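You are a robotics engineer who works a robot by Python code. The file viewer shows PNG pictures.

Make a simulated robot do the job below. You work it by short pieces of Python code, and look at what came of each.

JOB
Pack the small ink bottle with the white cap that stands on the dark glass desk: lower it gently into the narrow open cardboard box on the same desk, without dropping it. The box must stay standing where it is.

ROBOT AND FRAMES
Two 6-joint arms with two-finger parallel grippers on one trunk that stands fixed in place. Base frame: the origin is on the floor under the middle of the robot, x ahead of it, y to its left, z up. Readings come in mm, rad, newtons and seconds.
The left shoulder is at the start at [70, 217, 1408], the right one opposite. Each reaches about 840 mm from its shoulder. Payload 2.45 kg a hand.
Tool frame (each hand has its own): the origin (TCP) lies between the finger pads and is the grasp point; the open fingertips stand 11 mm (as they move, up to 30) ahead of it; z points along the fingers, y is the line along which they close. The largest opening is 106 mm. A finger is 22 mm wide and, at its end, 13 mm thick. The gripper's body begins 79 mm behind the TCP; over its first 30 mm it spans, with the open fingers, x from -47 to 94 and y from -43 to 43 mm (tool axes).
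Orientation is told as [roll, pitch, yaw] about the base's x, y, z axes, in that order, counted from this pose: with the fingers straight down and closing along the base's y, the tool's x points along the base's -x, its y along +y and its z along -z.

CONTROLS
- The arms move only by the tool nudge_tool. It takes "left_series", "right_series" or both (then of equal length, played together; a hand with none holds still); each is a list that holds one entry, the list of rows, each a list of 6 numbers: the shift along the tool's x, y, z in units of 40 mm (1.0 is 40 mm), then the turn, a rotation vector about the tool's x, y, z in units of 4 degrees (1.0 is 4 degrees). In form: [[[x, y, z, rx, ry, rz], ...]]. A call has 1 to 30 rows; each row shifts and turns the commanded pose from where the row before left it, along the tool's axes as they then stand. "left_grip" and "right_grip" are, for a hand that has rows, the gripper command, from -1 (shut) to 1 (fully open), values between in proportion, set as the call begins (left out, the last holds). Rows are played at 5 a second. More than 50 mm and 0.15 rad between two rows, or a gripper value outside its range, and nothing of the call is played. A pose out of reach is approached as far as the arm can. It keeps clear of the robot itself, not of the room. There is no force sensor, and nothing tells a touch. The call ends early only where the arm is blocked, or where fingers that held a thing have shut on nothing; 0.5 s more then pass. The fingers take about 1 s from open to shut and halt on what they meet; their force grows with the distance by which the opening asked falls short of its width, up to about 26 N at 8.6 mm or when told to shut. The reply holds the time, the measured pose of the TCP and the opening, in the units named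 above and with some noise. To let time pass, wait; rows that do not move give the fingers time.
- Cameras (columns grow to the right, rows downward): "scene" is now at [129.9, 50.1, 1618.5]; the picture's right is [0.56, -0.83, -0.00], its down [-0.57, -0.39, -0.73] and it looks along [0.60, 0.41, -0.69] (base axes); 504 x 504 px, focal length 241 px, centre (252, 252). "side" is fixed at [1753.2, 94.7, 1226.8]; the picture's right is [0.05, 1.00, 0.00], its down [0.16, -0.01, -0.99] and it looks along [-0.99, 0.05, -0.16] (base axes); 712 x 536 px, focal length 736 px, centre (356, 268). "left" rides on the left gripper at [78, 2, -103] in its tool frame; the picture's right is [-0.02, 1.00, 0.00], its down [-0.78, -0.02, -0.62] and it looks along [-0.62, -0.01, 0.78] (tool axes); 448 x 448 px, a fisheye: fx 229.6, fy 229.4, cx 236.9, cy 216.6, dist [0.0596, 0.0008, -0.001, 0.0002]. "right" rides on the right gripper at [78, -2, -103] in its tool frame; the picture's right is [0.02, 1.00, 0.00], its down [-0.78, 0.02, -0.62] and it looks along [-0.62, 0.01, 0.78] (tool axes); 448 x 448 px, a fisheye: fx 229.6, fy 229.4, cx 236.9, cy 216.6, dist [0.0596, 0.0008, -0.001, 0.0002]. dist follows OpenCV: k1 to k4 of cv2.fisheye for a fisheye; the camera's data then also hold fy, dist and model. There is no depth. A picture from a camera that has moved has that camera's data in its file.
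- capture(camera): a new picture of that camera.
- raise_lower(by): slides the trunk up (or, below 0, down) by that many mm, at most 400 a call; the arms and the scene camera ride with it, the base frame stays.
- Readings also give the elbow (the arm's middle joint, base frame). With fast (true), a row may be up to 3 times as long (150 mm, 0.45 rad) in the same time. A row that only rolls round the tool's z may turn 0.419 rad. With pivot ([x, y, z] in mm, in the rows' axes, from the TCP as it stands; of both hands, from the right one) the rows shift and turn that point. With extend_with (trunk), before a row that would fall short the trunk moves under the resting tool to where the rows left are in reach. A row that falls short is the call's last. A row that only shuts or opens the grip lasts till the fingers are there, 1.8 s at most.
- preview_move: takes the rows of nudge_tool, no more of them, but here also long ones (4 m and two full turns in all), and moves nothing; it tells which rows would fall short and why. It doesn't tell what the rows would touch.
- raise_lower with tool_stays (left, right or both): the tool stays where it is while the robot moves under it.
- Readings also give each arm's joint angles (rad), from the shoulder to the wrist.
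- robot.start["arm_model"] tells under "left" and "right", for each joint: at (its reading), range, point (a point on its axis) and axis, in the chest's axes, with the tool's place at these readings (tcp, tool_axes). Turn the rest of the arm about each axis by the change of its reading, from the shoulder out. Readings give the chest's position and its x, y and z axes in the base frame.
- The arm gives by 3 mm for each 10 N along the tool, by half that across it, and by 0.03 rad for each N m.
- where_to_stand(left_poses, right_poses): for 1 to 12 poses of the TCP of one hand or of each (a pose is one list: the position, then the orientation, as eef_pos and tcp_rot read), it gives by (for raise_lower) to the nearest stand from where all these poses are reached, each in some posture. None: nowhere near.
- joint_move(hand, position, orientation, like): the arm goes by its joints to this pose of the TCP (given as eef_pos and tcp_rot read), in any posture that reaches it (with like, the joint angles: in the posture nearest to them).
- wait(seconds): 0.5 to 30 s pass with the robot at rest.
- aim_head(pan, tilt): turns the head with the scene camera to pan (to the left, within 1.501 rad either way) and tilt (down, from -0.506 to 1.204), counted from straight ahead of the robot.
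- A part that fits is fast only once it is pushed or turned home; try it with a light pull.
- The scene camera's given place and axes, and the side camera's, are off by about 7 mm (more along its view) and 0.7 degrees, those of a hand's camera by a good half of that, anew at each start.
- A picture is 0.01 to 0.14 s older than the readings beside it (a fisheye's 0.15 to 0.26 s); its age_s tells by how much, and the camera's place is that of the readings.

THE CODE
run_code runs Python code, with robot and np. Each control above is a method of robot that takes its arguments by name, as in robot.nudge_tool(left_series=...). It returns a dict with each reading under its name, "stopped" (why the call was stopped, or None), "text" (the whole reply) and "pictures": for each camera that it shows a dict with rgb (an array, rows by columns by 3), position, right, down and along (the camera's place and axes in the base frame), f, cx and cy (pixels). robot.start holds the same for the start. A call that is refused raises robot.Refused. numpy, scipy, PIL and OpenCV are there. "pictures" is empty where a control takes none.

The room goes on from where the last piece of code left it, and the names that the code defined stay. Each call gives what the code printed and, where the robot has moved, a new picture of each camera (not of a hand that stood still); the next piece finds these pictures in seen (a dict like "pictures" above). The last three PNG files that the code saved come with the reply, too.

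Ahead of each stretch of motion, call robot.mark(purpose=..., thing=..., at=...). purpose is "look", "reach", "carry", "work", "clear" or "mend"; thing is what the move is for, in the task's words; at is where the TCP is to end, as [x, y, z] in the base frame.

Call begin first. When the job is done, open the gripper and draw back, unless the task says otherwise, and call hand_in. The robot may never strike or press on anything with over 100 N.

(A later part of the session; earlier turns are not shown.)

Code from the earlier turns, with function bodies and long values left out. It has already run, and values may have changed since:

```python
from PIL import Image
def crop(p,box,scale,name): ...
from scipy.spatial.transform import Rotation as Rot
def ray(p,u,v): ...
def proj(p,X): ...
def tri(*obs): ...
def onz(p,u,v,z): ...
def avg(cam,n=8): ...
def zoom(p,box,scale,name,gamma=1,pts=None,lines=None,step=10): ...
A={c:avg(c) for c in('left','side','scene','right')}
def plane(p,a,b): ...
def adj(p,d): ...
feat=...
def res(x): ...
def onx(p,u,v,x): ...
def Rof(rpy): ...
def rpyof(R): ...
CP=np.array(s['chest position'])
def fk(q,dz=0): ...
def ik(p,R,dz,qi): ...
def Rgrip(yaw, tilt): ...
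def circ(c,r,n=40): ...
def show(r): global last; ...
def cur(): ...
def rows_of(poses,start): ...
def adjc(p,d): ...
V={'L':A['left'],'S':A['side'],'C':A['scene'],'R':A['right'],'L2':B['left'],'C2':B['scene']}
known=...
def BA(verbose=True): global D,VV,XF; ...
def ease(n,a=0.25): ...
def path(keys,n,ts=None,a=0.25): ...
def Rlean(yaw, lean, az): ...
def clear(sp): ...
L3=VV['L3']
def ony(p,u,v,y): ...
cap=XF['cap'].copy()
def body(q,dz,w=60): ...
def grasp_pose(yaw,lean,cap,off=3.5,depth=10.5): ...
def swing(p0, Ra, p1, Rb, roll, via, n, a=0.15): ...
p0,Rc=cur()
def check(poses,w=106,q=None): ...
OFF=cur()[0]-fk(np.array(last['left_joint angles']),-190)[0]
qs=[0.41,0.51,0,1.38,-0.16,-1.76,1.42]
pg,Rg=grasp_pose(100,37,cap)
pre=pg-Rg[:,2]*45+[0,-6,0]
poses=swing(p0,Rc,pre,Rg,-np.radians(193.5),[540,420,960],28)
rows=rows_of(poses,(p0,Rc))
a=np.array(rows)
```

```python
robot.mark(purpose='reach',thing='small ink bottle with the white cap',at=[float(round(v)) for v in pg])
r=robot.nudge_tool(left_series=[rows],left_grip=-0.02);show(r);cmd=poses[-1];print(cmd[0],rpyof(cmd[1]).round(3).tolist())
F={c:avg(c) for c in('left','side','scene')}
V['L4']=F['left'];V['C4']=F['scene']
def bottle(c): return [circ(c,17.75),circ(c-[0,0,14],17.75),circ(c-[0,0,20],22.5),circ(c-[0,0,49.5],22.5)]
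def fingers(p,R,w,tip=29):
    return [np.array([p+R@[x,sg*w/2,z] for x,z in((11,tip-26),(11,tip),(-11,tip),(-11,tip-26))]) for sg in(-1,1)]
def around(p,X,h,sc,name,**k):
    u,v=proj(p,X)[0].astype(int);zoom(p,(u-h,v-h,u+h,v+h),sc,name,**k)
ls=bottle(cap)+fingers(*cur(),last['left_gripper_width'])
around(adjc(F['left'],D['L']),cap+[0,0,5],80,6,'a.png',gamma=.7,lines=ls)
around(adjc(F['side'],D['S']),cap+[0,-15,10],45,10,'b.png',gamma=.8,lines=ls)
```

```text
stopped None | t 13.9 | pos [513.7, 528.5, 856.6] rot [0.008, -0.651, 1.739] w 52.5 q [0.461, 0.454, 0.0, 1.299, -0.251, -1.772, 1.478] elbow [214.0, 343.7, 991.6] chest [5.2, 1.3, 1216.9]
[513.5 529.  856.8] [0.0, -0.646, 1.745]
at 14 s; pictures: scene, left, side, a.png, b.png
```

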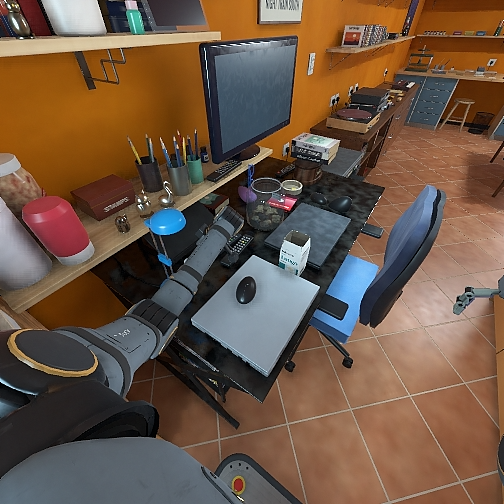

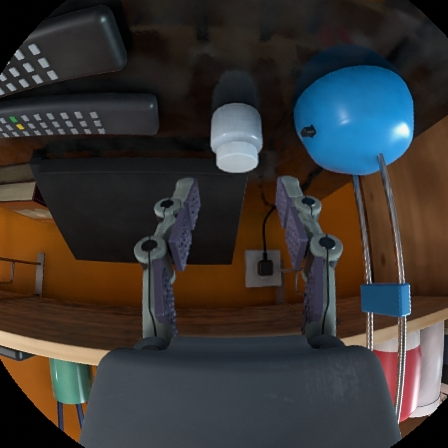

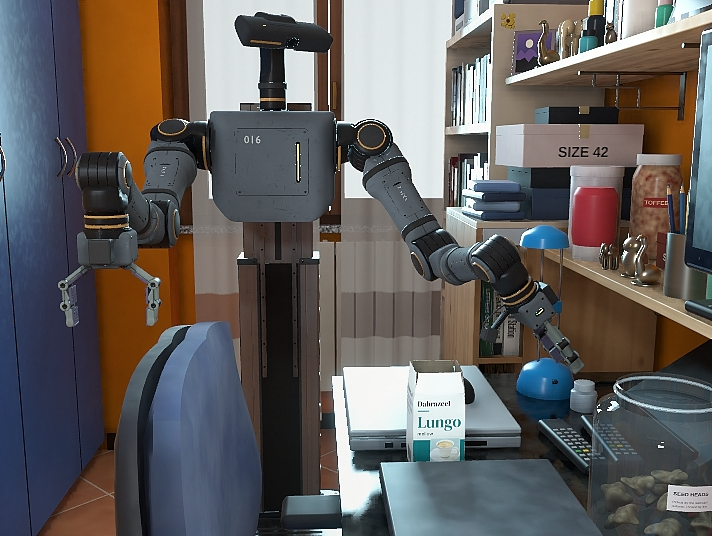

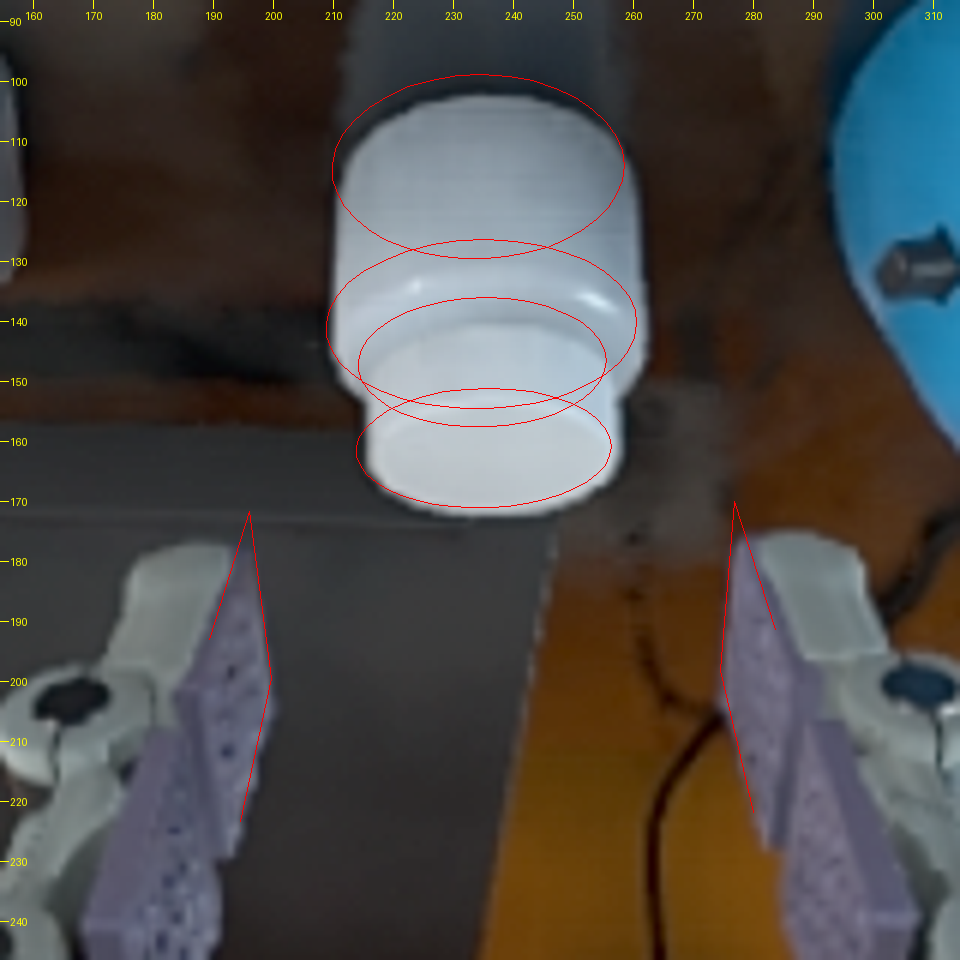

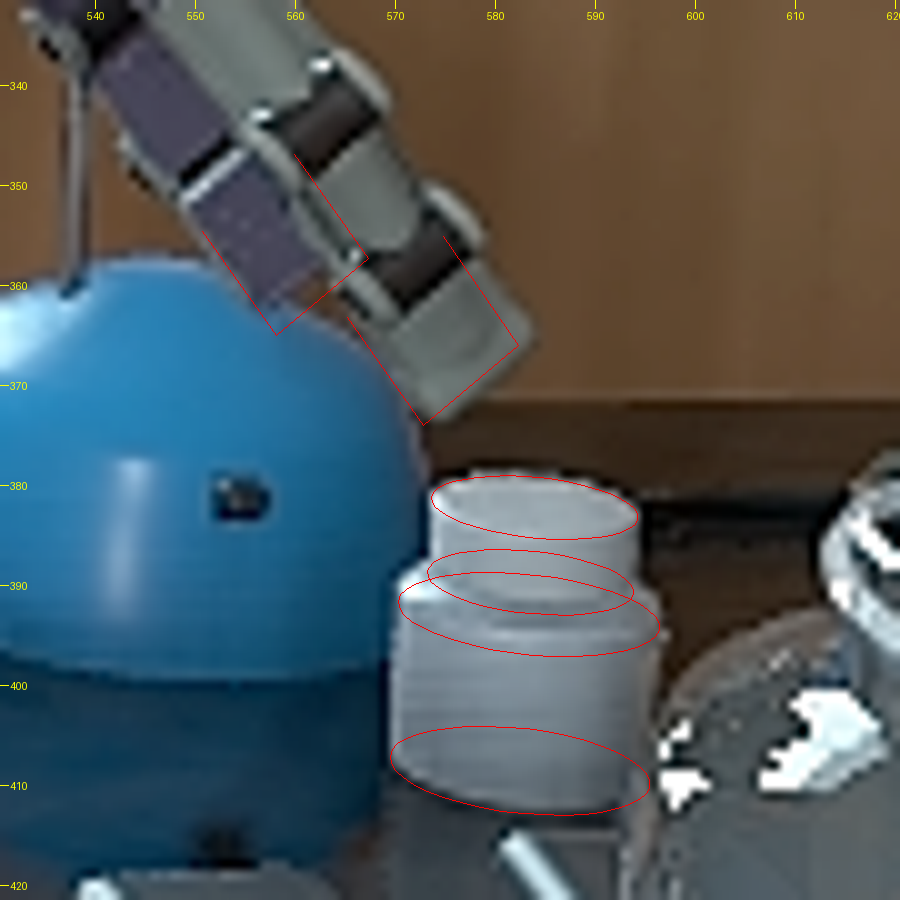

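```python
def meanpose(n=10):
    rs=[robot.capture(camera='left') for _ in range(n)]
    if 'left_eef_pos' not in rs[0]: print('no readings',rs[0].keys());return cur()
    a=np.array([r['left_eef_pos'] for r in rs]);b=np.array([r['left_tcp_rot'] for r in rs])
    print('pos',a.mean(0).round(2).tolist(),'sd',a.std(0).round(2).tolist(),'rot',b.mean(0).round(4).tolist(),'w',np.mean([r['left_gripper_width'] for r in rs]).round(2))
    return a.mean(0),Rof(b.mean(0))
p4,R4=meanpose()
feat['cap']['L4']=(236.7,163.0);feat['sw']['L4']=(307,131.3);feat['yel']['L4']=(20,127)
for sg,x,uv in((-1,11,(195.7,176)),(-1,-11,(200.7,203.5)),(1,11,(277.2,174)),(1,-11,(274,201.5))):
    known.append(('L4',p4+R4@[x*0.95,sg*26.25,29],uv))
known+=[('S',p4+R4@[11,-30,29],(574.5,374.5)),('S',p4+R4@[-11,-32,29],(584.7,365.7))]
V['S']=A['side']
BA()
cap=XF['cap'].copy()
def bottle(c): return [circ(c,17.75),circ(c-[0,0,12],17.75),circ(c-[0,0,20],22.5),circ(c-[0,0,48],22.5)]
ls=bottle(cap)+fingers(p4,R4,52.5)
around(VV['L4'],cap+[0,0,5],80,6,'a.png',gamma=.7,lines=ls)
around(adjc(F['side'],D['S']),cap+[0,-15,10],45,10,'b.png',gamma=.8,lines=ls)
zoom(VV['C4'],(130,190,260,310),7,'c.png',0.7)
```

```text
no readings dict_keys(['stopped', 'text', 'taken', 'pictures'])
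cost 162.73220158940518
L [-1.3 -4.9 -3.5] [-0.34, 0.36, 0.1]
S [ 0.8 -0.4 -0.8] [-0.37, 0.47, -0.01]
C [ 3.1 -0.8  9.4] [-0.39, 0.22, -0.28]
R [ 0.7 -0.2  1.1] [0.04, 0.01, 0.03]
rim_n- [690.7 239.3 901.3] {'L': 0.6, 'S': 0.5, 'C': 0.7, 'L2': 0.4, 'L3': 0.3}
rim_n+ [691.5 300.6 901.2] {'L': 0.7, 'S': 0.4, 'C': 0.7, 'L3': 0.0}
rim_f- [752.4 239.4 903.2] {'L': 0.2, 'S': 0.3, 'C': 0.5, 'L2': 0.2}
rim_f+ [752.4 300.5 903. ] {'L': 0.6, 'S': 0.3, 'C': 0.8, 'L2': 0.2, 'L3': 0.2}
fold_f- [754.3 232.  871. ] {'L': 0.9, 'S': 0.9, 'L2': 0.1}
fold_f+ [756.4 306.6 873.2] {'L': 1.0, 'S': 0.4, 'L2': 1.0}
lap+ [674.7 415.  785.4] {'L': 0.1, 'S': 0.2, 'L2': 0.9, 'L3': 1.2}
lap- [673.8 145.4 785. ] {'L': 0.8, 'S': 0.7, 'C': 0.6, 'R': 1.1, 'L2': 1.6, 'L3': 1.6}
cap [505.1 576.8 798.4] {'L': 0.1, 'S': 0.4, 'C2': 0.1, 'L3': 0.5, 'L4': 0.2}
sw [454.1 539.6 784.4] {'L': 0.3, 'S': 0.2, 'L3': 0.7, 'L4': 0.3}
yel [727.7 501.5 768.6] {'L': 1.0, 'S': 2.1, 'C2': 0.2, 'L3': 1.3, 'L4': 60.2}
lamphead [ 429.5  515.  1047.1] {'S': 0.4, 'C': 0.4, 'C2': 0.3}
swan [ 542.6  644.9 1069.1] {'S': 0.2, 'C': 0.4}
eleph [ 378.1  659.2 1005.1] {'S': 0.1, 'C': 0.2}
remc [ 738.3  629.1 1000.6] {'S': 0.1, 'C': 0.2}
side-_f [751.2 236.  902.9] {'L': 0.5, 'R': 0.8, 'L2': 0.7, 'S': 0.3, 'L3': 0.6}
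teal- [683.3 238.8 800.6] {'L': 0.4, 'L2': 0.2}
teal+ [680.6 305.3 806.9] {'L': 0.7, 'L2': 0.4}
pad1 [759.4 243.7 853.7] {'L': 0.3, 'L2': 0.2}
pad2 [755.3 264.4 841.3] {'L': 0.7, 'L2': 0.4}
clip [399.  540.8 916.1] {'S': 0.1, 'C2': 0.1}
rod+ [399.8 560.3 807.9] {'S': 0.8, 'C2': 0.4, 'L3': 0.4}
rod- [400.2 523.4 808.3] {'S': 0.1, 'C2': 0.3, 'L3': 0.2}
darkfar [780.  659.3 755.8] {'L': 0.8, 'C': 1.8, 'C2': 0.7}
side+_f [750.  303.4 902.6] {'L3': 0.2, 'L2': 0.3, 'L': 0.9}
side-_n [693.5 233.7 902. ] {'L3': 0.3, 'S': 0.5}
fold_n- [682.3 234.1 871.6] {'L3': 0.8, 'L2': 0.7}
fold_n+ [682.  307.2 868.8] {'L3': 0.3, 'L': 0.5}
[('S', array([ 0.2, -0.3])), ('S', array([ 0.4, -0.2])), ('C', array([ 0.7, -1. ])), ('C', array([-1.3, -0.7])), ('S', array([ 0.1, -0.1])), ('L4', array([ 1.6, -0.4])), ('L4', array([-0. , -2.2])), ('L4', array([-0.7,  0.1])), ('L4', array([ 0.2, -1.5])), ('S', array([-1.4, -0.5])), ('S', array([-1.5,  0.6]))]
at 14 s; pictures: a.png, b.png, c.png
```

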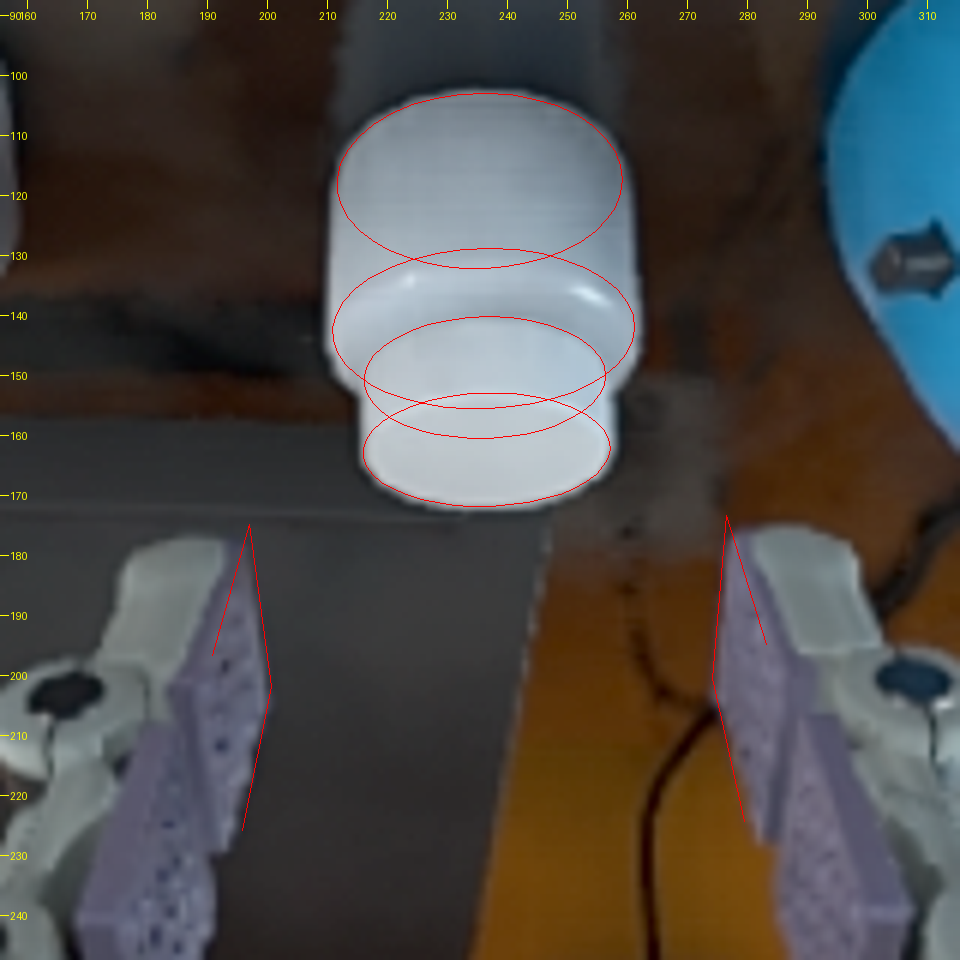

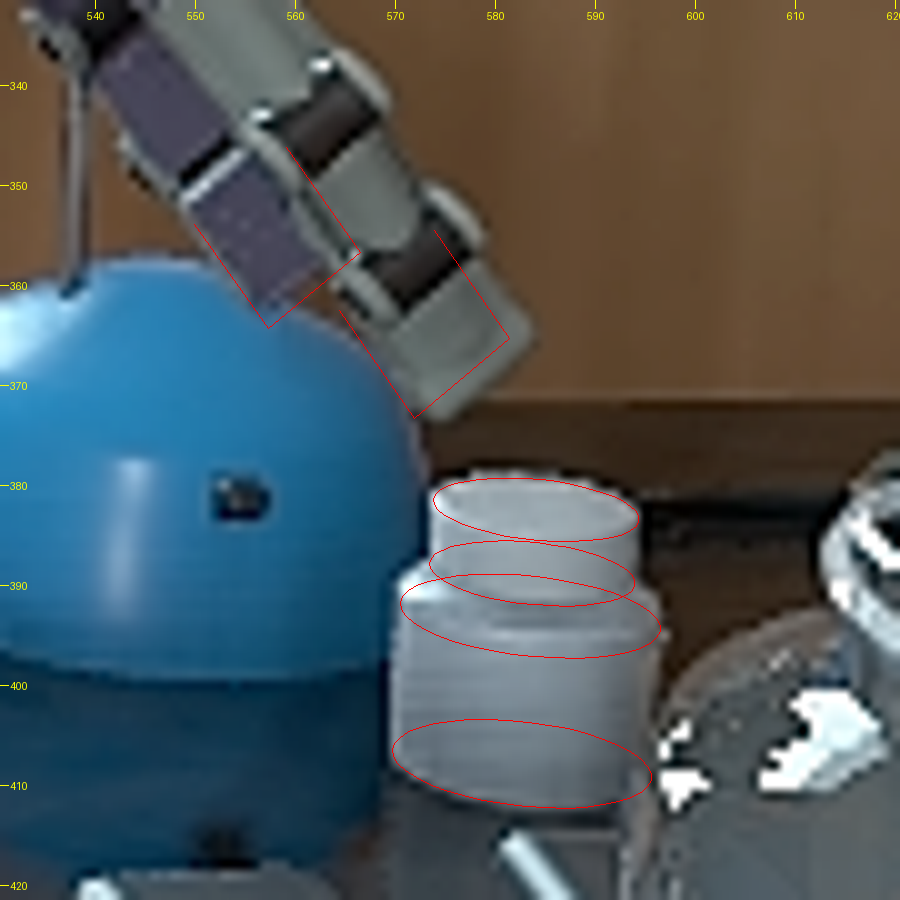

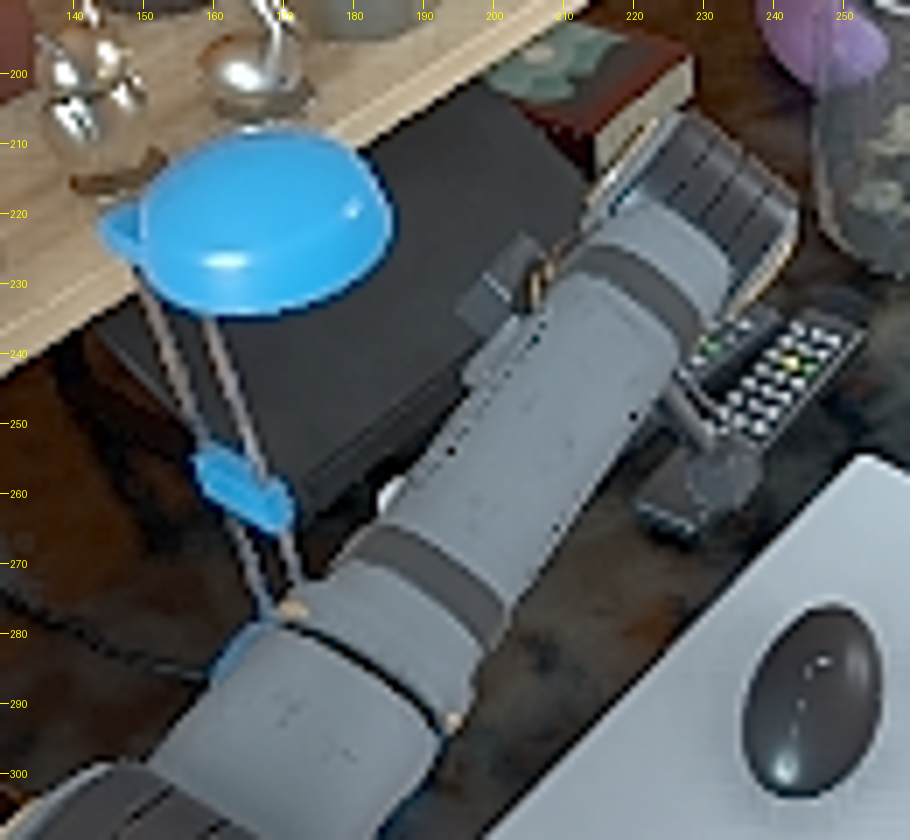

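```python
del feat['yel']['L4']
import io,contextlib
with contextlib.redirect_stdout(io.StringIO()): BA()
print(D['L'][:3],XF['cap'])
cap=XF['cap']+[0,-1.2,0]
pg,Rg=grasp_pose(100,37,cap,off=2.5,depth=11.0);print(pg)
p0=cmd[0];via=pg+[1.5,-10,18]
poses=[((1-t)**2*p0+2*t*(1-t)*via+t*t*pg,Rg) for t in ease(8,.35)]
check(poses,53)
rows=rows_of(poses,cmd)
robot.mark(purpose='reach',thing='small ink bottle with the white cap',at=[float(round(v)) for v in pg])
r=robot.nudge_tool(left_series=[rows]);show(r);cmd=poses[-1];print(cmd[0],rpyof(cmd[1]).round(3).tolist())
G={c:avg(c) for c in('left','side')}
ls=bottle(XF['cap'])+fingers(*cur(),52.5)
around(adjc(G['left'],D['L']),cap+[0,0,-5],70,7,'a.png',gamma=.7,lines=ls)
around(adjc(G['side'],D['S']),cap+[0,-5,0],32,15,'b.png',gamma=.8,lines=ls)
around(adjc(G['side'],D['S']),cap+[0,-5,0],32,15,'c.png',gamma=.8)
```

```text
[-1.2 -4.8 -1.7] [505.4 575.4 799.2]
[507.5 562.6 818.8]
ikerr 0.0 q [0.46, 0.5, 0.0, 1.16, -0.2, -1.63, 1.5] {'head': 29, 'rods': 49, 'base': 6, 'shelf': 69, 'figs': 104, 'dark': 42, 'jar': 245, 'box': 146, 'cab': 68}
stopped None | t 15.8 | pos [507.7, 562.3, 819.9] rot [0.008, -0.651, 1.739] w 52.5 q [0.454, 0.492, 0.0, 1.157, -0.211, -1.627, 1.503] elbow [212.4, 360.9, 994.9] chest [5.3, 1.4, 1216.9]
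[507.5 562.6 818.8] [-0.0, -0.646, 1.745]
at 16 s; pictures: scene, left, side, a.png, b.png, c.png
```

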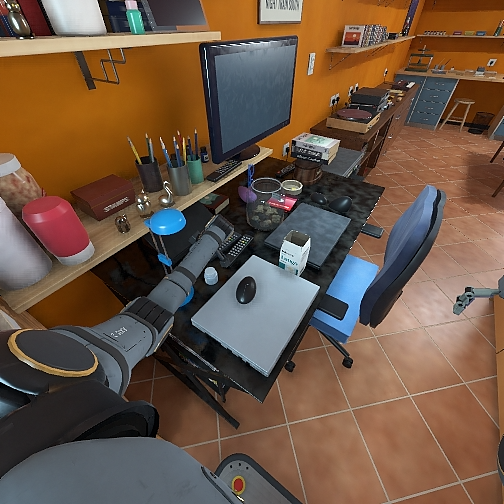

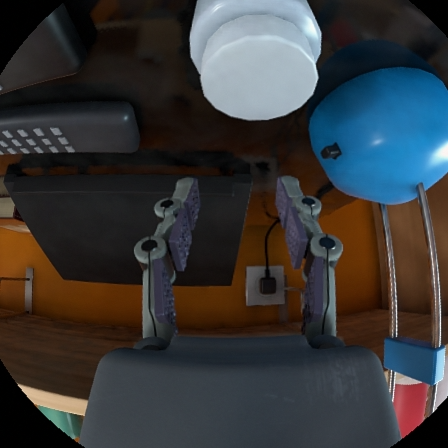

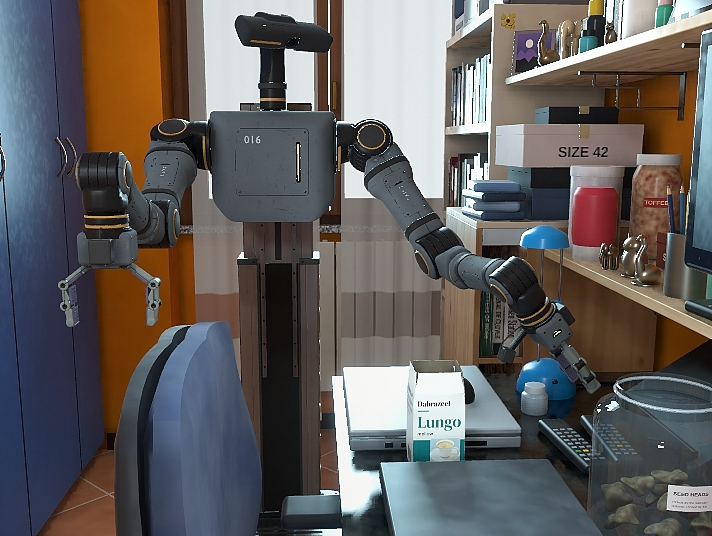

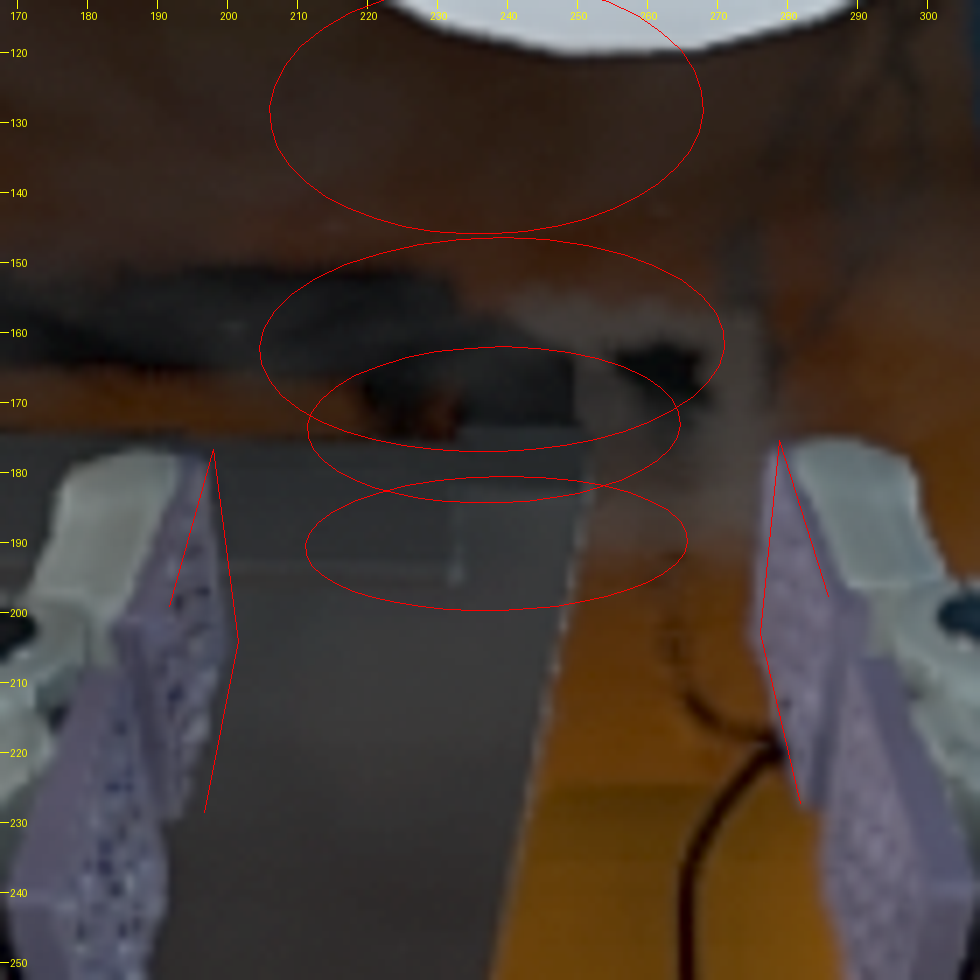

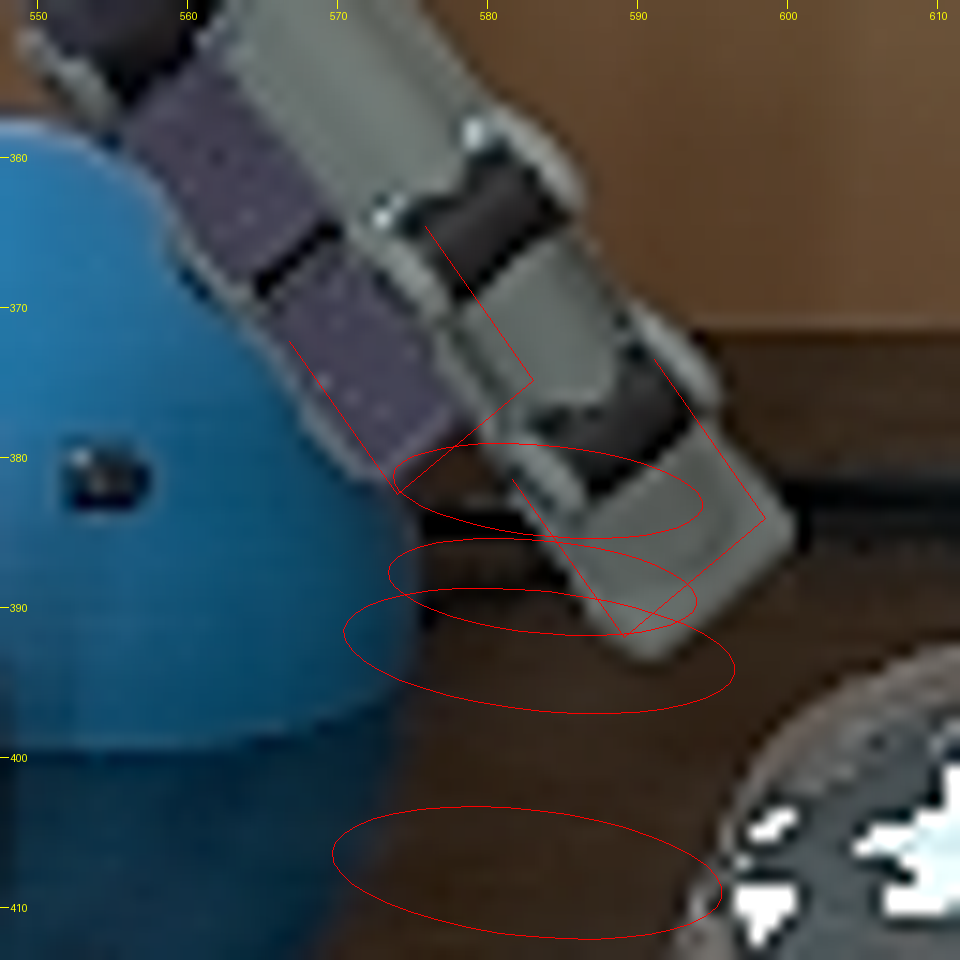

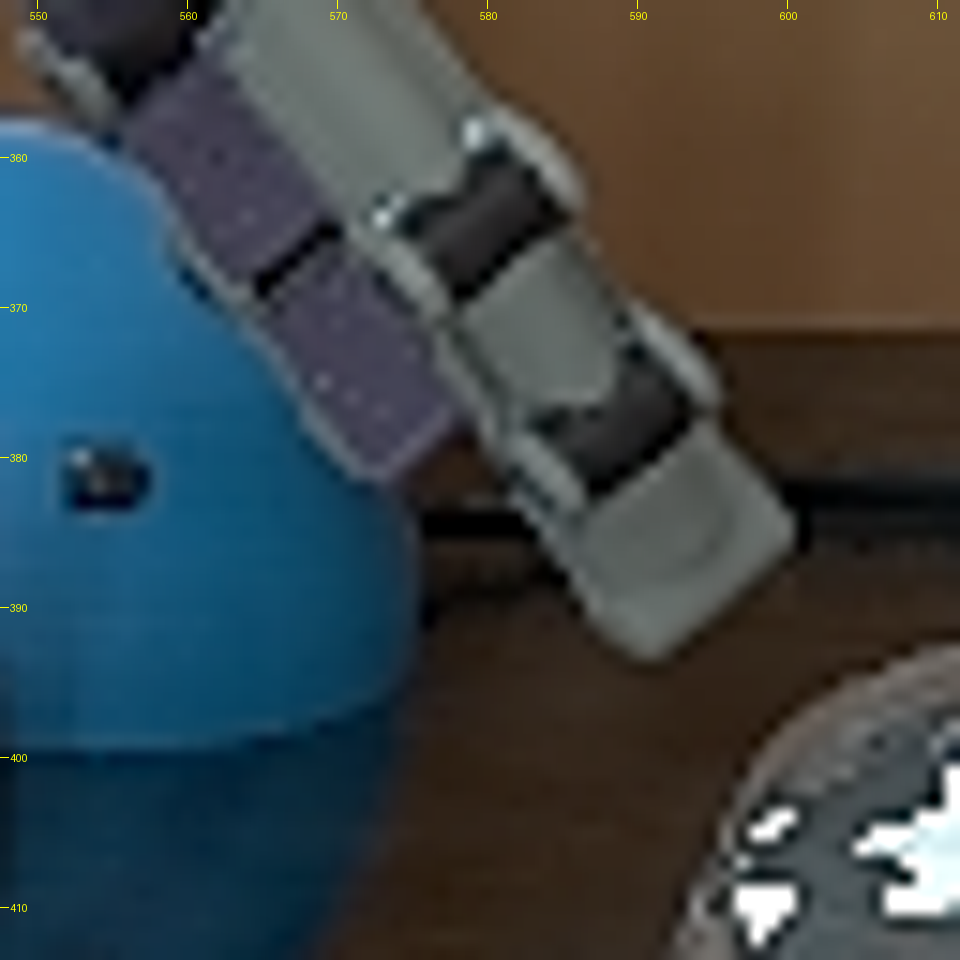

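```python
G2={c:avg(c) for c in('left','side','scene')}
L5=adjc(G2['left'],D['L']);S5=adjc(G2['side'],D['S']);C5=adjc(G2['scene'],D['C'])
print('change since last pictures',np.abs(G2['left']['rgb'][:130,180:330].astype(float)-G['left']['rgb'][:130,180:330]).mean())
c2,e=tri((L5,259,80),(S5,534.5,385),(C5,210,271));print(c2,e)
ls=bottle(c2)
zoom(L5,(170,0,340,140),6,'a.png',1,lines=ls)
around(S5,c2+[0,0,-20],28,15,'b.png',gamma=.8,lines=ls)
d=np.abs(G2['side']['rgb'].astype(float)-F['side']['rgb']).max(2)
Image.fromarray((d*4).clip(0,255).astype(np.uint8)).save('c.png')
```

```text
change since last pictures 1.8109230769230769
[514.4 482.5 798.4] [1.2 0.2 1.2]
at 16 s; pictures: a.png, b.png, c.png
```

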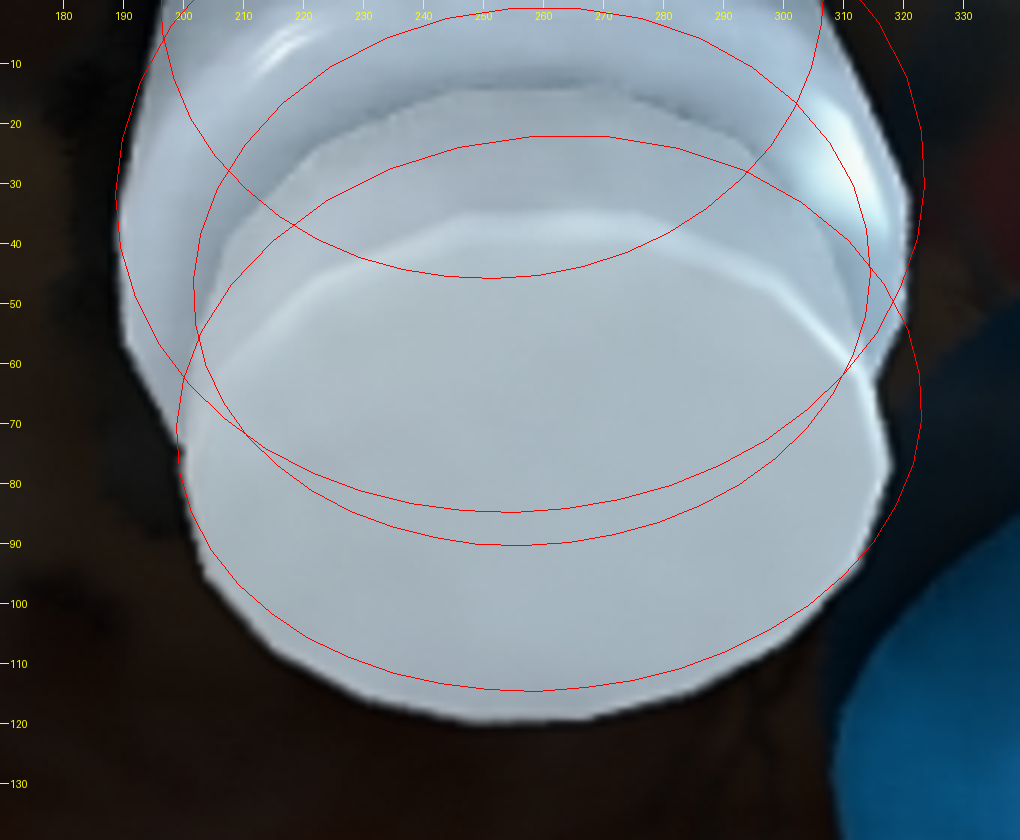

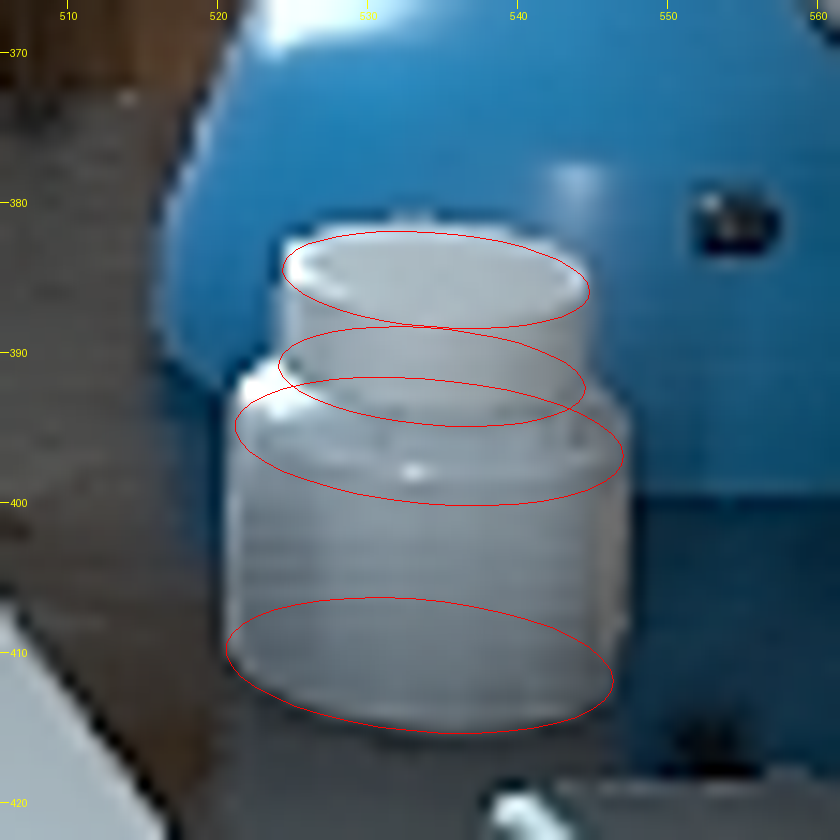

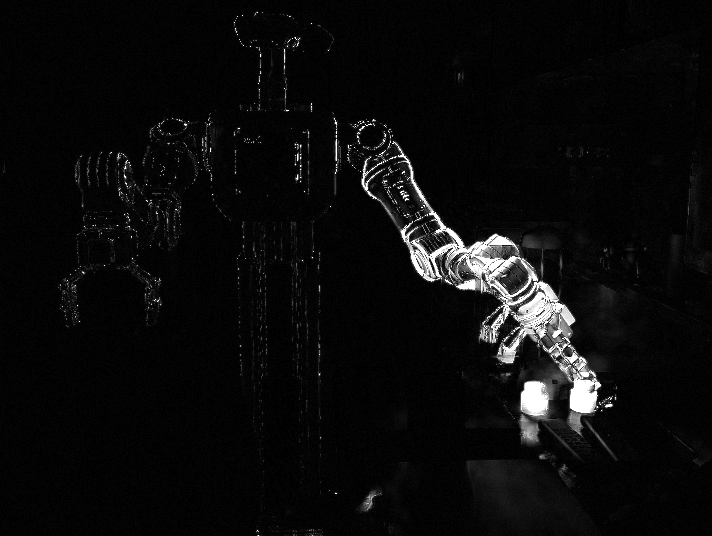

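```python
outl=np.array([(199.5,77),(203.3,95.5),(214.5,108),(230,116),(248,119.7),(266.5,119.7),(285,115),(301,106.5),(313,94),(318,77.5),(313.5,61),(298.5,45.5),(274,34.7),(246.5,35),(221.5,43.5),(205,59.5)])
def circfit(p,uv,z):
    Q=np.array([onz(p,*a,z)[:2] for a in uv]);M=np.c_[2*Q,np.ones(len(Q))];x=np.linalg.lstsq(M,(Q**2).sum(1),rcond=None)[0]
    r=np.sqrt(x[2]+x[:2]@x[:2]);return np.r_[x[:2],z],r,np.std(np.linalg.norm(Q-x[:2],axis=1))
for z in(794,796,798,800): print(circfit(L5,outl,z))
cc_=circfit(L5,outl,796)[0];uv5=proj(L5,cc_+[0,0,.7])[0];print(uv5)
V['L5']=G2['left'];V['C5']=G2['scene']
feat['cap2']={'L5':tuple(uv5),'S':(534.4,384.7),'C5':(210,271)}
feat['sw']['L5']=(329,152)
with contextlib.redirect_stdout(io.StringIO()) as f: BA()
print([l for l in f.getvalue().splitlines() if l.startswith(('L ','S ','cap','sw','cost','[','rim','side'))])
cap=XF['cap2'].copy()
for yaw in(90,100,110,120):
    for lean in(16,20,24):
        print(yaw,lean,end=' ');check([grasp_pose(yaw,lean,cap)],54)
for lean in(16,20,24):
    for z in(965,885):
        print('box',lean,z,end=' ');check([grasp_pose(0,lean,np.array([722,268,z]))],36,[1,0.1,0,.8,0,-1.5,0])
```

```text
(array([513. , 489.8, 794. ]), np.float64(19.132658992401012), np.float64(0.1931283457570558))
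(array([513.6, 488. , 796. ]), np.float64(18.465148951157254), np.float64(0.1863903847609134))
(array([514.2, 486.1, 798. ]), np.float64(17.79763890991176), np.float64(0.1796524237647804))
(array([514.8, 484.3, 800. ]), np.float64(17.130128868664332), np.float64(0.1729144627686424))
[259.   86.3]
['cost 44.08176685099721', 'L [-1.1 -5.1 -2.5] [-0.34, 0.35, 0.12]', 'S [ 0.5  0.6 -0.3] [-0.32, 0.49, 0.0]', "rim_n- [690.8 239.4 901.1] {'L': 0.5, 'S': 0.6, 'C': 0.7, 'L2': 0.5, 'L3': 0.4}", "rim_n+ [691.7 300.5 901.2] {'L': 0.7, 'S': 0.4, 'C': 0.8, 'L3': 0.0}", "rim_f- [752.3 239.4 903. ] {'L': 0.1, 'S': 0.3, 'C': 0.5, 'L2': 0.1}", "rim_f+ [752.3 300.4 902.7] {'L': 0.6, 'S': 0.2, 'C': 0.9, 'L2': 0.1, 'L3': 0.2}", "cap [505.3 576.4 798.7] {'L': 0.2, 'S': 0.4, 'C2': 0.2, 'L3': 0.8, 'L4': 0.4}", "sw [455.3 539.5 784.7] {'L': 0.3, 'S': 0.3, 'L3': 0.7, 'L4': 1.0, 'L5': 2.3}", "swan [ 543.8  644.4 1069.2] {'S': 0.2, 'C': 0.5}", "side-_f [751.1 236.  902.7] {'L': 0.4, 'R': 0.9, 'L2': 0.9, 'S': 0.3, 'L3': 0.6}", "side+_f [750.  303.2 902.2] {'L3': 0.2, 'L2': 0.4, 'L': 0.7}", "side-_n [693.5 233.9 902. ] {'L3': 0.2, 'S': 0.4}", "cap2 [514.6 484.  800.1] {'L5': 0.2, 'S': 0.8, 'C5': 0.8}", "[('S', array([ 0.2, -0.4])), ('S', array([ 0.3, -0.3])), ('C', array([ 0.6, -1. ])), ('C', array([-1. , -0.8])), ('S', array([ 0.1, -0.1])), ('L4', array([ 1.1, -0.4])), ('L4', array([-0.5, -2.1])), ('L4', array([-0.7, -0. ])), ('L4', array([ 0.2, -1.5])), ('S', array([-1.4, -0.5])), ('S', array([-1.5,  0.6]))]"]
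90 16 ikerr 0.0 q [0.39, 0.55, 0.0, 1.36, 0.23, -1.74, 1.4] {'head': 14, 'rods': 62, 'base': 20, 'shelf': 108, 'figs': 140, 'dark': 134, 'jar': 252, 'box': 156, 'cab': 46}
90 20 ikerr 0.0 q [0.38, 0.51, 0.0, 1.38, 0.13, -1.74, 1.41] {'head': 30, 'rods': 63, 'base': 21, 'shelf': 117, 'figs': 150, 'dark': 135, 'jar': 252, 'box': 153, 'cab': 52}
90 24 ikerr 0.0 q [0.37, 0.47, 0.0, 1.4, 0.03, -1.74, 1.41] {'head': 47, 'rods': 64, 'base': 22, 'shelf': 127, 'figs': 159, 'dark': 136, 'jar': 252, 'box': 150, 'cab': 60}
100 16 ikerr 0.0 q [0.44, 0.53, 0.0, 1.3, 0.2, -1.77, 1.55] {'head': 17, 'rods': 65, 'base': 24, 'shelf': 104, 'figs': 136, 'dark': 127, 'jar': 251, 'box': 139, 'cab': 58}
100 20 ikerr 0.0 q [0.43, 0.48, 0.0, 1.31, 0.09, -1.78, 1.55] {'head': 33, 'rods': 66, 'base': 24, 'shelf': 113, 'figs': 146, 'dark': 128, 'jar': 250, 'box': 134, 'cab': 67}
100 24 ikerr 0.0 q [0.43, 0.44, 0.0, 1.32, -0.02, -1.78, 1.55] {'head': 49, 'rods': 67, 'base': 25, 'shelf': 122, 'figs': 155, 'dark': 129, 'jar': 250, 'box': 130, 'cab': 77}
110 16 ikerr 0.0 q [0.48, 0.51, 0.0, 1.24, 0.17, -1.8, 1.7] {'head': 18, 'rods': 66, 'base': 28, 'shelf': 99, 'figs': 131, 'dark': 122, 'jar': 245, 'box': 126, 'cab': 69}
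110 20 ikerr 0.0 q [0.49, 0.47, 0.0, 1.23, 0.06, -1.81, 1.69] {'head': 34, 'rods': 70, 'base': 29, 'shelf': 108, 'figs': 141, 'dark': 123, 'jar': 243, 'box': 119, 'cab': 80}
110 24 ikerr 0.0 q [0.5, 0.42, 0.0, 1.22, -0.05, -1.82, 1.69] {'head': 50, 'rods': 71, 'base': 30, 'shelf': 117, 'figs': 150, 'dark': 123, 'jar': 241, 'box': 112, 'cab': 92}
120 16 ikerr 0.0 q [0.53, 0.5, 0.0, 1.17, 0.16, -1.83, 1.85] {'head': 17, 'rods': 66, 'base': 34, 'shelf': 95, 'figs': 126, 'dark': 116, 'jar': 241, 'box': 116, 'cab': 79}
120 20 ikerr 0.0 q [0.55, 0.45, 0.0, 1.15, 0.05, -1.84, 1.84] {'head': 33, 'rods': 75, 'base': 35, 'shelf': 103, 'figs': 136, 'dark': 117, 'jar': 237, 'box': 108, 'cab': 92}
120 24 ikerr 0.0 q [0.57, 0.41, 0.0, 1.12, -0.06, -1.85, 1.83] {'head': 49, 'rods': 76, 'base': 36, 'shelf': 111, 'figs': 144, 'dark': 118, 'jar': 233, 'box': 100, 'cab': 105}
box 16 965 ikerr 0.0 q [1.1, 0.09, 0.0, 0.84, 0.06, -1.66, -0.06] {'head': 175, 'rods': 220, 'base': 331, 'shelf': 299, 'figs': 319, 'dark': 370, 'jar': 182, 'box': 48, 'cab': 171}
box 16 885 ikerr 0.0 q [1.01, 0.09, 0.0, 0.76, 0.07, -1.49, -0.07] {'head': 171, 'rods': 220, 'base': 315, 'shelf': 292, 'figs': 318, 'dark': 340, 'jar': 178, 'box': -13, 'cab': 171}
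box 20 965 ikerr 0.0 q [1.01, 0.1, 0.0, 0.99, 0.08, -1.66, -0.06] {'head': 170, 'rods': 217, 'base': 314, 'shelf': 299, 'figs': 319, 'dark': 370, 'jar': 183, 'box': 48, 'cab': 170}
box 20 885 ikerr 0.0 q [0.92, 0.1, 0.0, 0.91, 0.08, -1.48, -0.06] {'head': 169, 'rods': 220, 'base': 299, 'shelf': 292, 'figs': 317, 'dark': 340, 'jar': 178, 'box': -13, 'cab': 170}
box 24 965 ikerr 0.0 q [0.94, 0.11, 0.0, 1.11, 0.09, -1.63, -0.05] {'head': 167, 'rods': 217, 'base': 301, 'shelf': 299, 'figs': 319, 'dark': 370, 'jar': 184, 'box': 49, 'cab': 169}
box 24 885 ikerr 0.0 q [0.83, 0.1, 0.0, 1.04, 0.1, -1.46, -0.05] {'head': 167, 'rods': 217, 'base': 288, 'shelf': 292, 'figs': 317, 'dark': 340, 'jar': 179, 'box': -13, 'cab': 169}
at 16 s; pictures: none, as the robot has not moved
```

```python
cap=np.array([514.5,483.7,799.3])
pg,Rg=grasp_pose(95,20,cap,off=6,depth=11.0);print(pg)
p0=cmd[0]
poses=path([[*p0,100,-37],[511,520,841,98,-29],[514.5,484,843,95.5,-21],[*(pg+[0,0,8]),95,-20],[*pg,95,-20]],13,a=0.25)
check(poses,53)
print([ (p+R@[11,0,29]).round(0).tolist() for p,R in poses]);print('cam low',min((p+R@[97,0,-90])[2] for p,R in poses))
rows=rows_of(poses,cmd)
robot.mark(purpose='mend',thing='small ink bottle with the white cap',at=[float(round(v)) for v in pg])
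r=robot.nudge_tool(left_series=[rows]);show(r);cmd=poses[-1];print(cmd[0],rpyof(cmd[1]).round(3).tolist())
H={c:avg(c) for c in('left','side')}
ls=bottle(cap)+fingers(*cur(),52.5)
around(adjc(H['left'],D['L']),cap+[0,0,-5],70,7,'a.png',gamma=.8,lines=ls)
around(adjc(H['side'],D['S']),cap+[0,-5,0],32,15,'b.png',gamma=.8,lines=ls)
```

```text
[515.  477.8 820.3]
ikerr 0.0 q [0.4, 0.49, 0.0, 1.35, 0.1, -1.76, 1.48] {'head': 23, 'rods': 49, 'base': 6, 'shelf': 70, 'figs': 104, 'dark': 44, 'jar': 247, 'box': 142, 'cab': 58}
[[506.0, 569.0, 790.0], [507.0, 565.0, 793.0], [507.0, 556.0, 799.0], [508.0, 546.0, 804.0], [509.0, 535.0, 808.0], [510.0, 524.0, 810.0], [512.0, 511.0, 811.0], [513.0, 498.0, 812.0], [514.0, 488.0, 812.0], [515.0, 480.0, 808.0], [515.0, 477.0, 797.0], [515.0, 477.0, 791.0], [515.0, 477.0, 789.0]]
cam low 834.0518404495465
stopped None | t 18.9 | pos [514.3, 476.2, 820.2] rot [0.008, -0.356, 1.655] w 52.5 q [0.407, 0.48, 0.0, 1.347, 0.084, -1.761, 1.482] elbow [201.2, 352.2, 987.9] chest [5.2, 1.3, 1216.9]
[515.  477.8 820.3] [0.0, -0.349, 1.658]
at 19 s; pictures: scene, left, side, a.png, b.png
```

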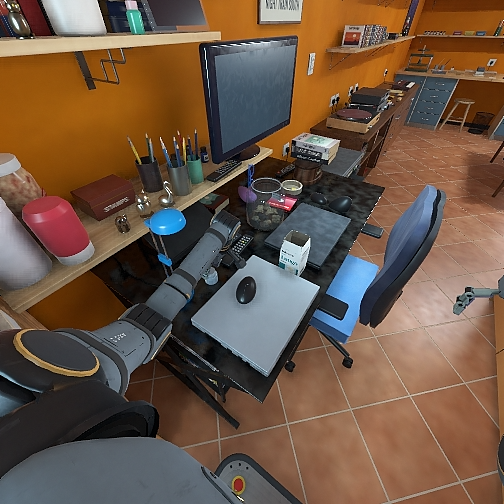

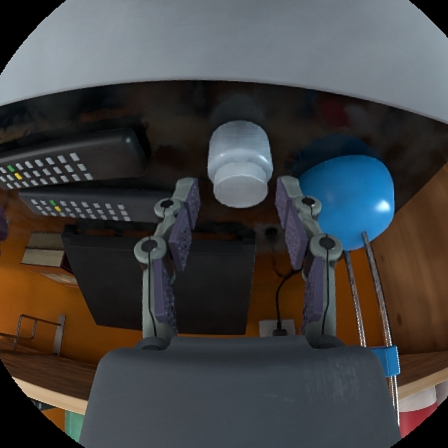

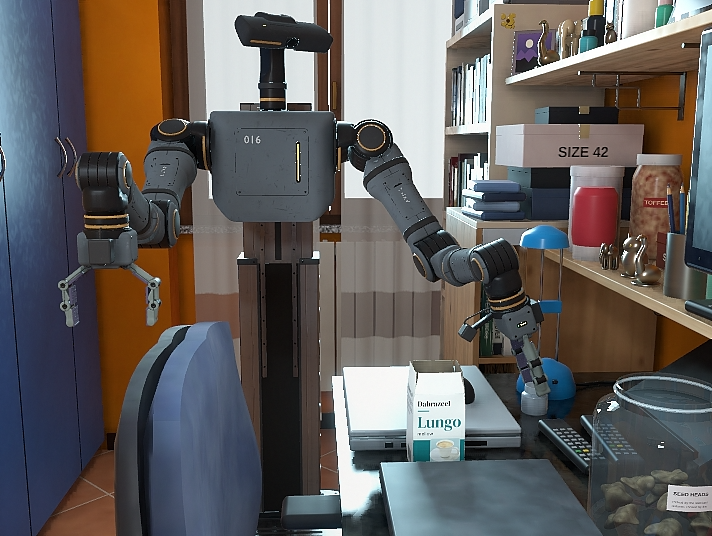

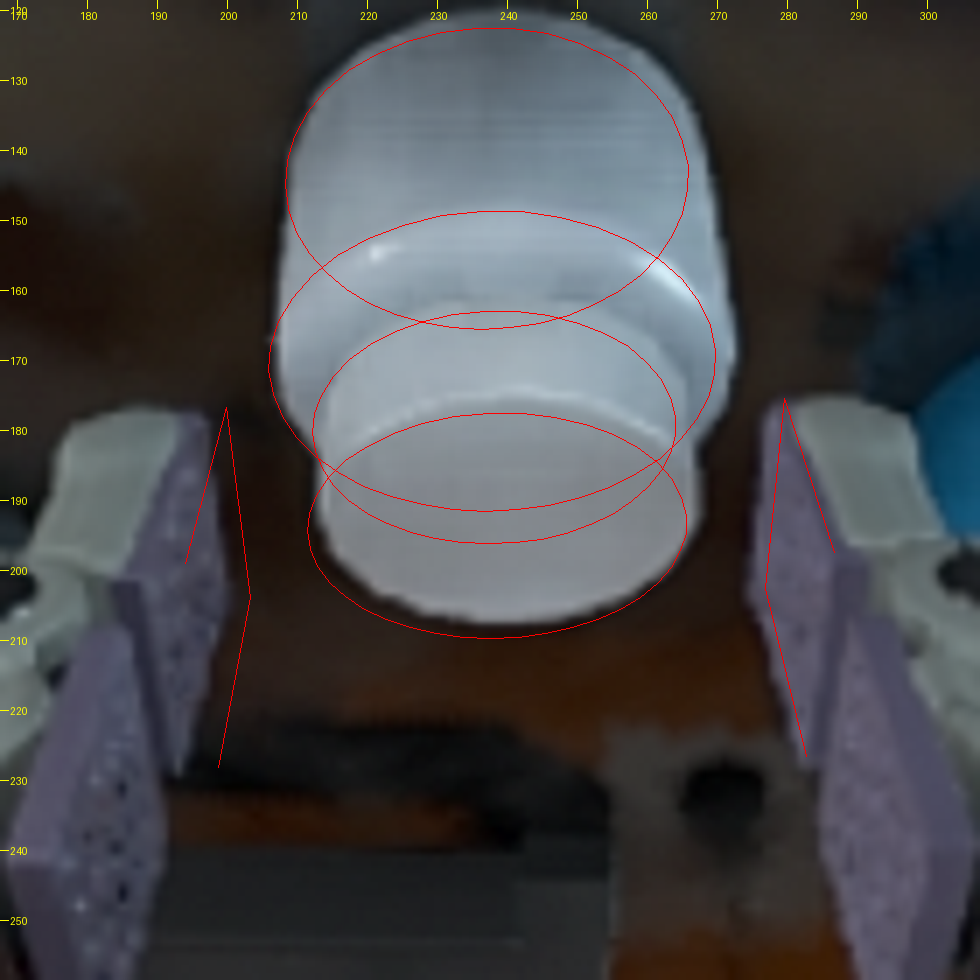

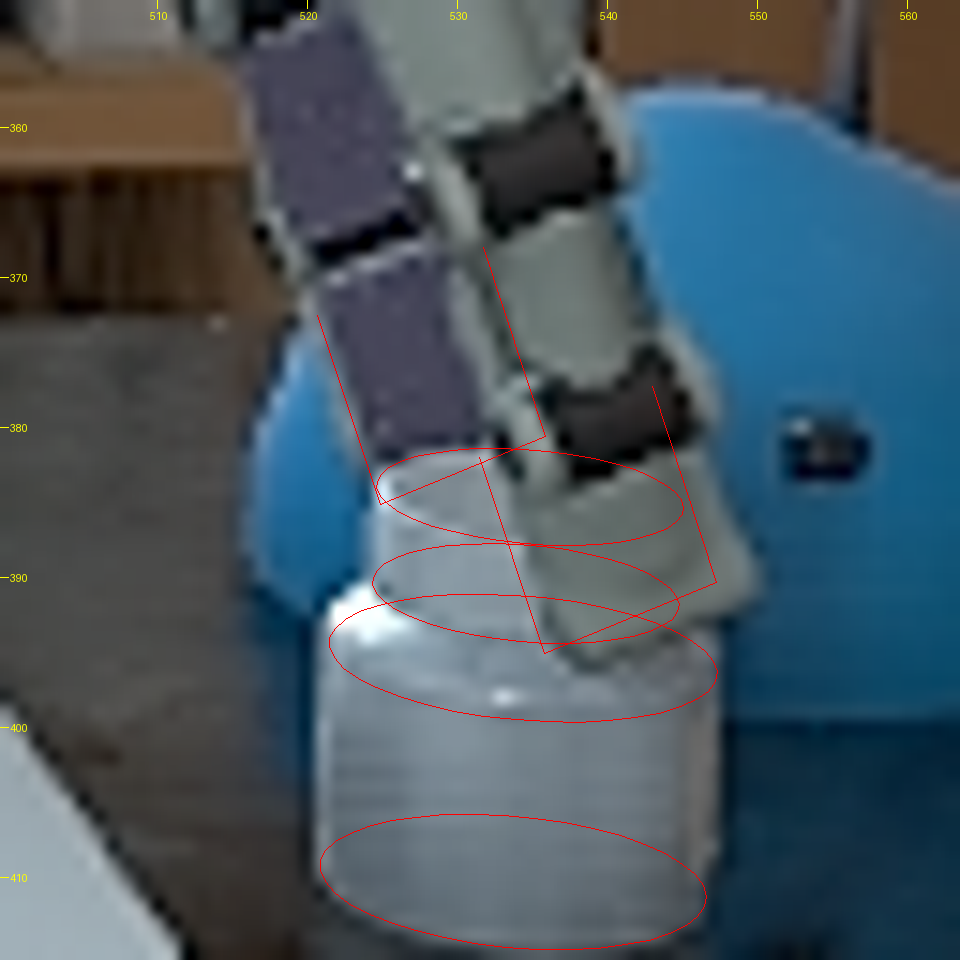

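```python
p0,Rg=cmd
p1=p0+Rg[:,1]*2.0+[0,0,-0.7]
poses=[(p1,Rg)]*5
robot.mark(purpose='reach',thing='small ink bottle with the white cap',at=[float(round(v)) for v in p1])
r=robot.nudge_tool(left_series=[rows_of(poses,cmd)],left_grip=-0.46);show(r);cmd=poses[-1];print(cmd[0])
I={c:avg(c) for c in('left','side')}
ls=bottle(cap)+fingers(*cur(),35,30)
around(adjc(I['left'],D['L']),cap+[0,0,-5],70,7,'a.png',gamma=.8)
around(adjc(I['side'],D['S']),cap+[0,-5,0],32,15,'b.png',gamma=.8,lines=ls)
```

```text
stopped None | t 20.1 | pos [513.0, 477.1, 820.6] rot [0.007, -0.353, 1.655] w 35.7 q [0.398, 0.487, 0.0, 1.354, 0.096, -1.761, 1.484] elbow [201.2, 355.2, 988.8] chest [5.1, 1.2, 1216.9]
[513.  477.6 819.6]
at 20 s; pictures: scene, left, side, a.png, b.png
```

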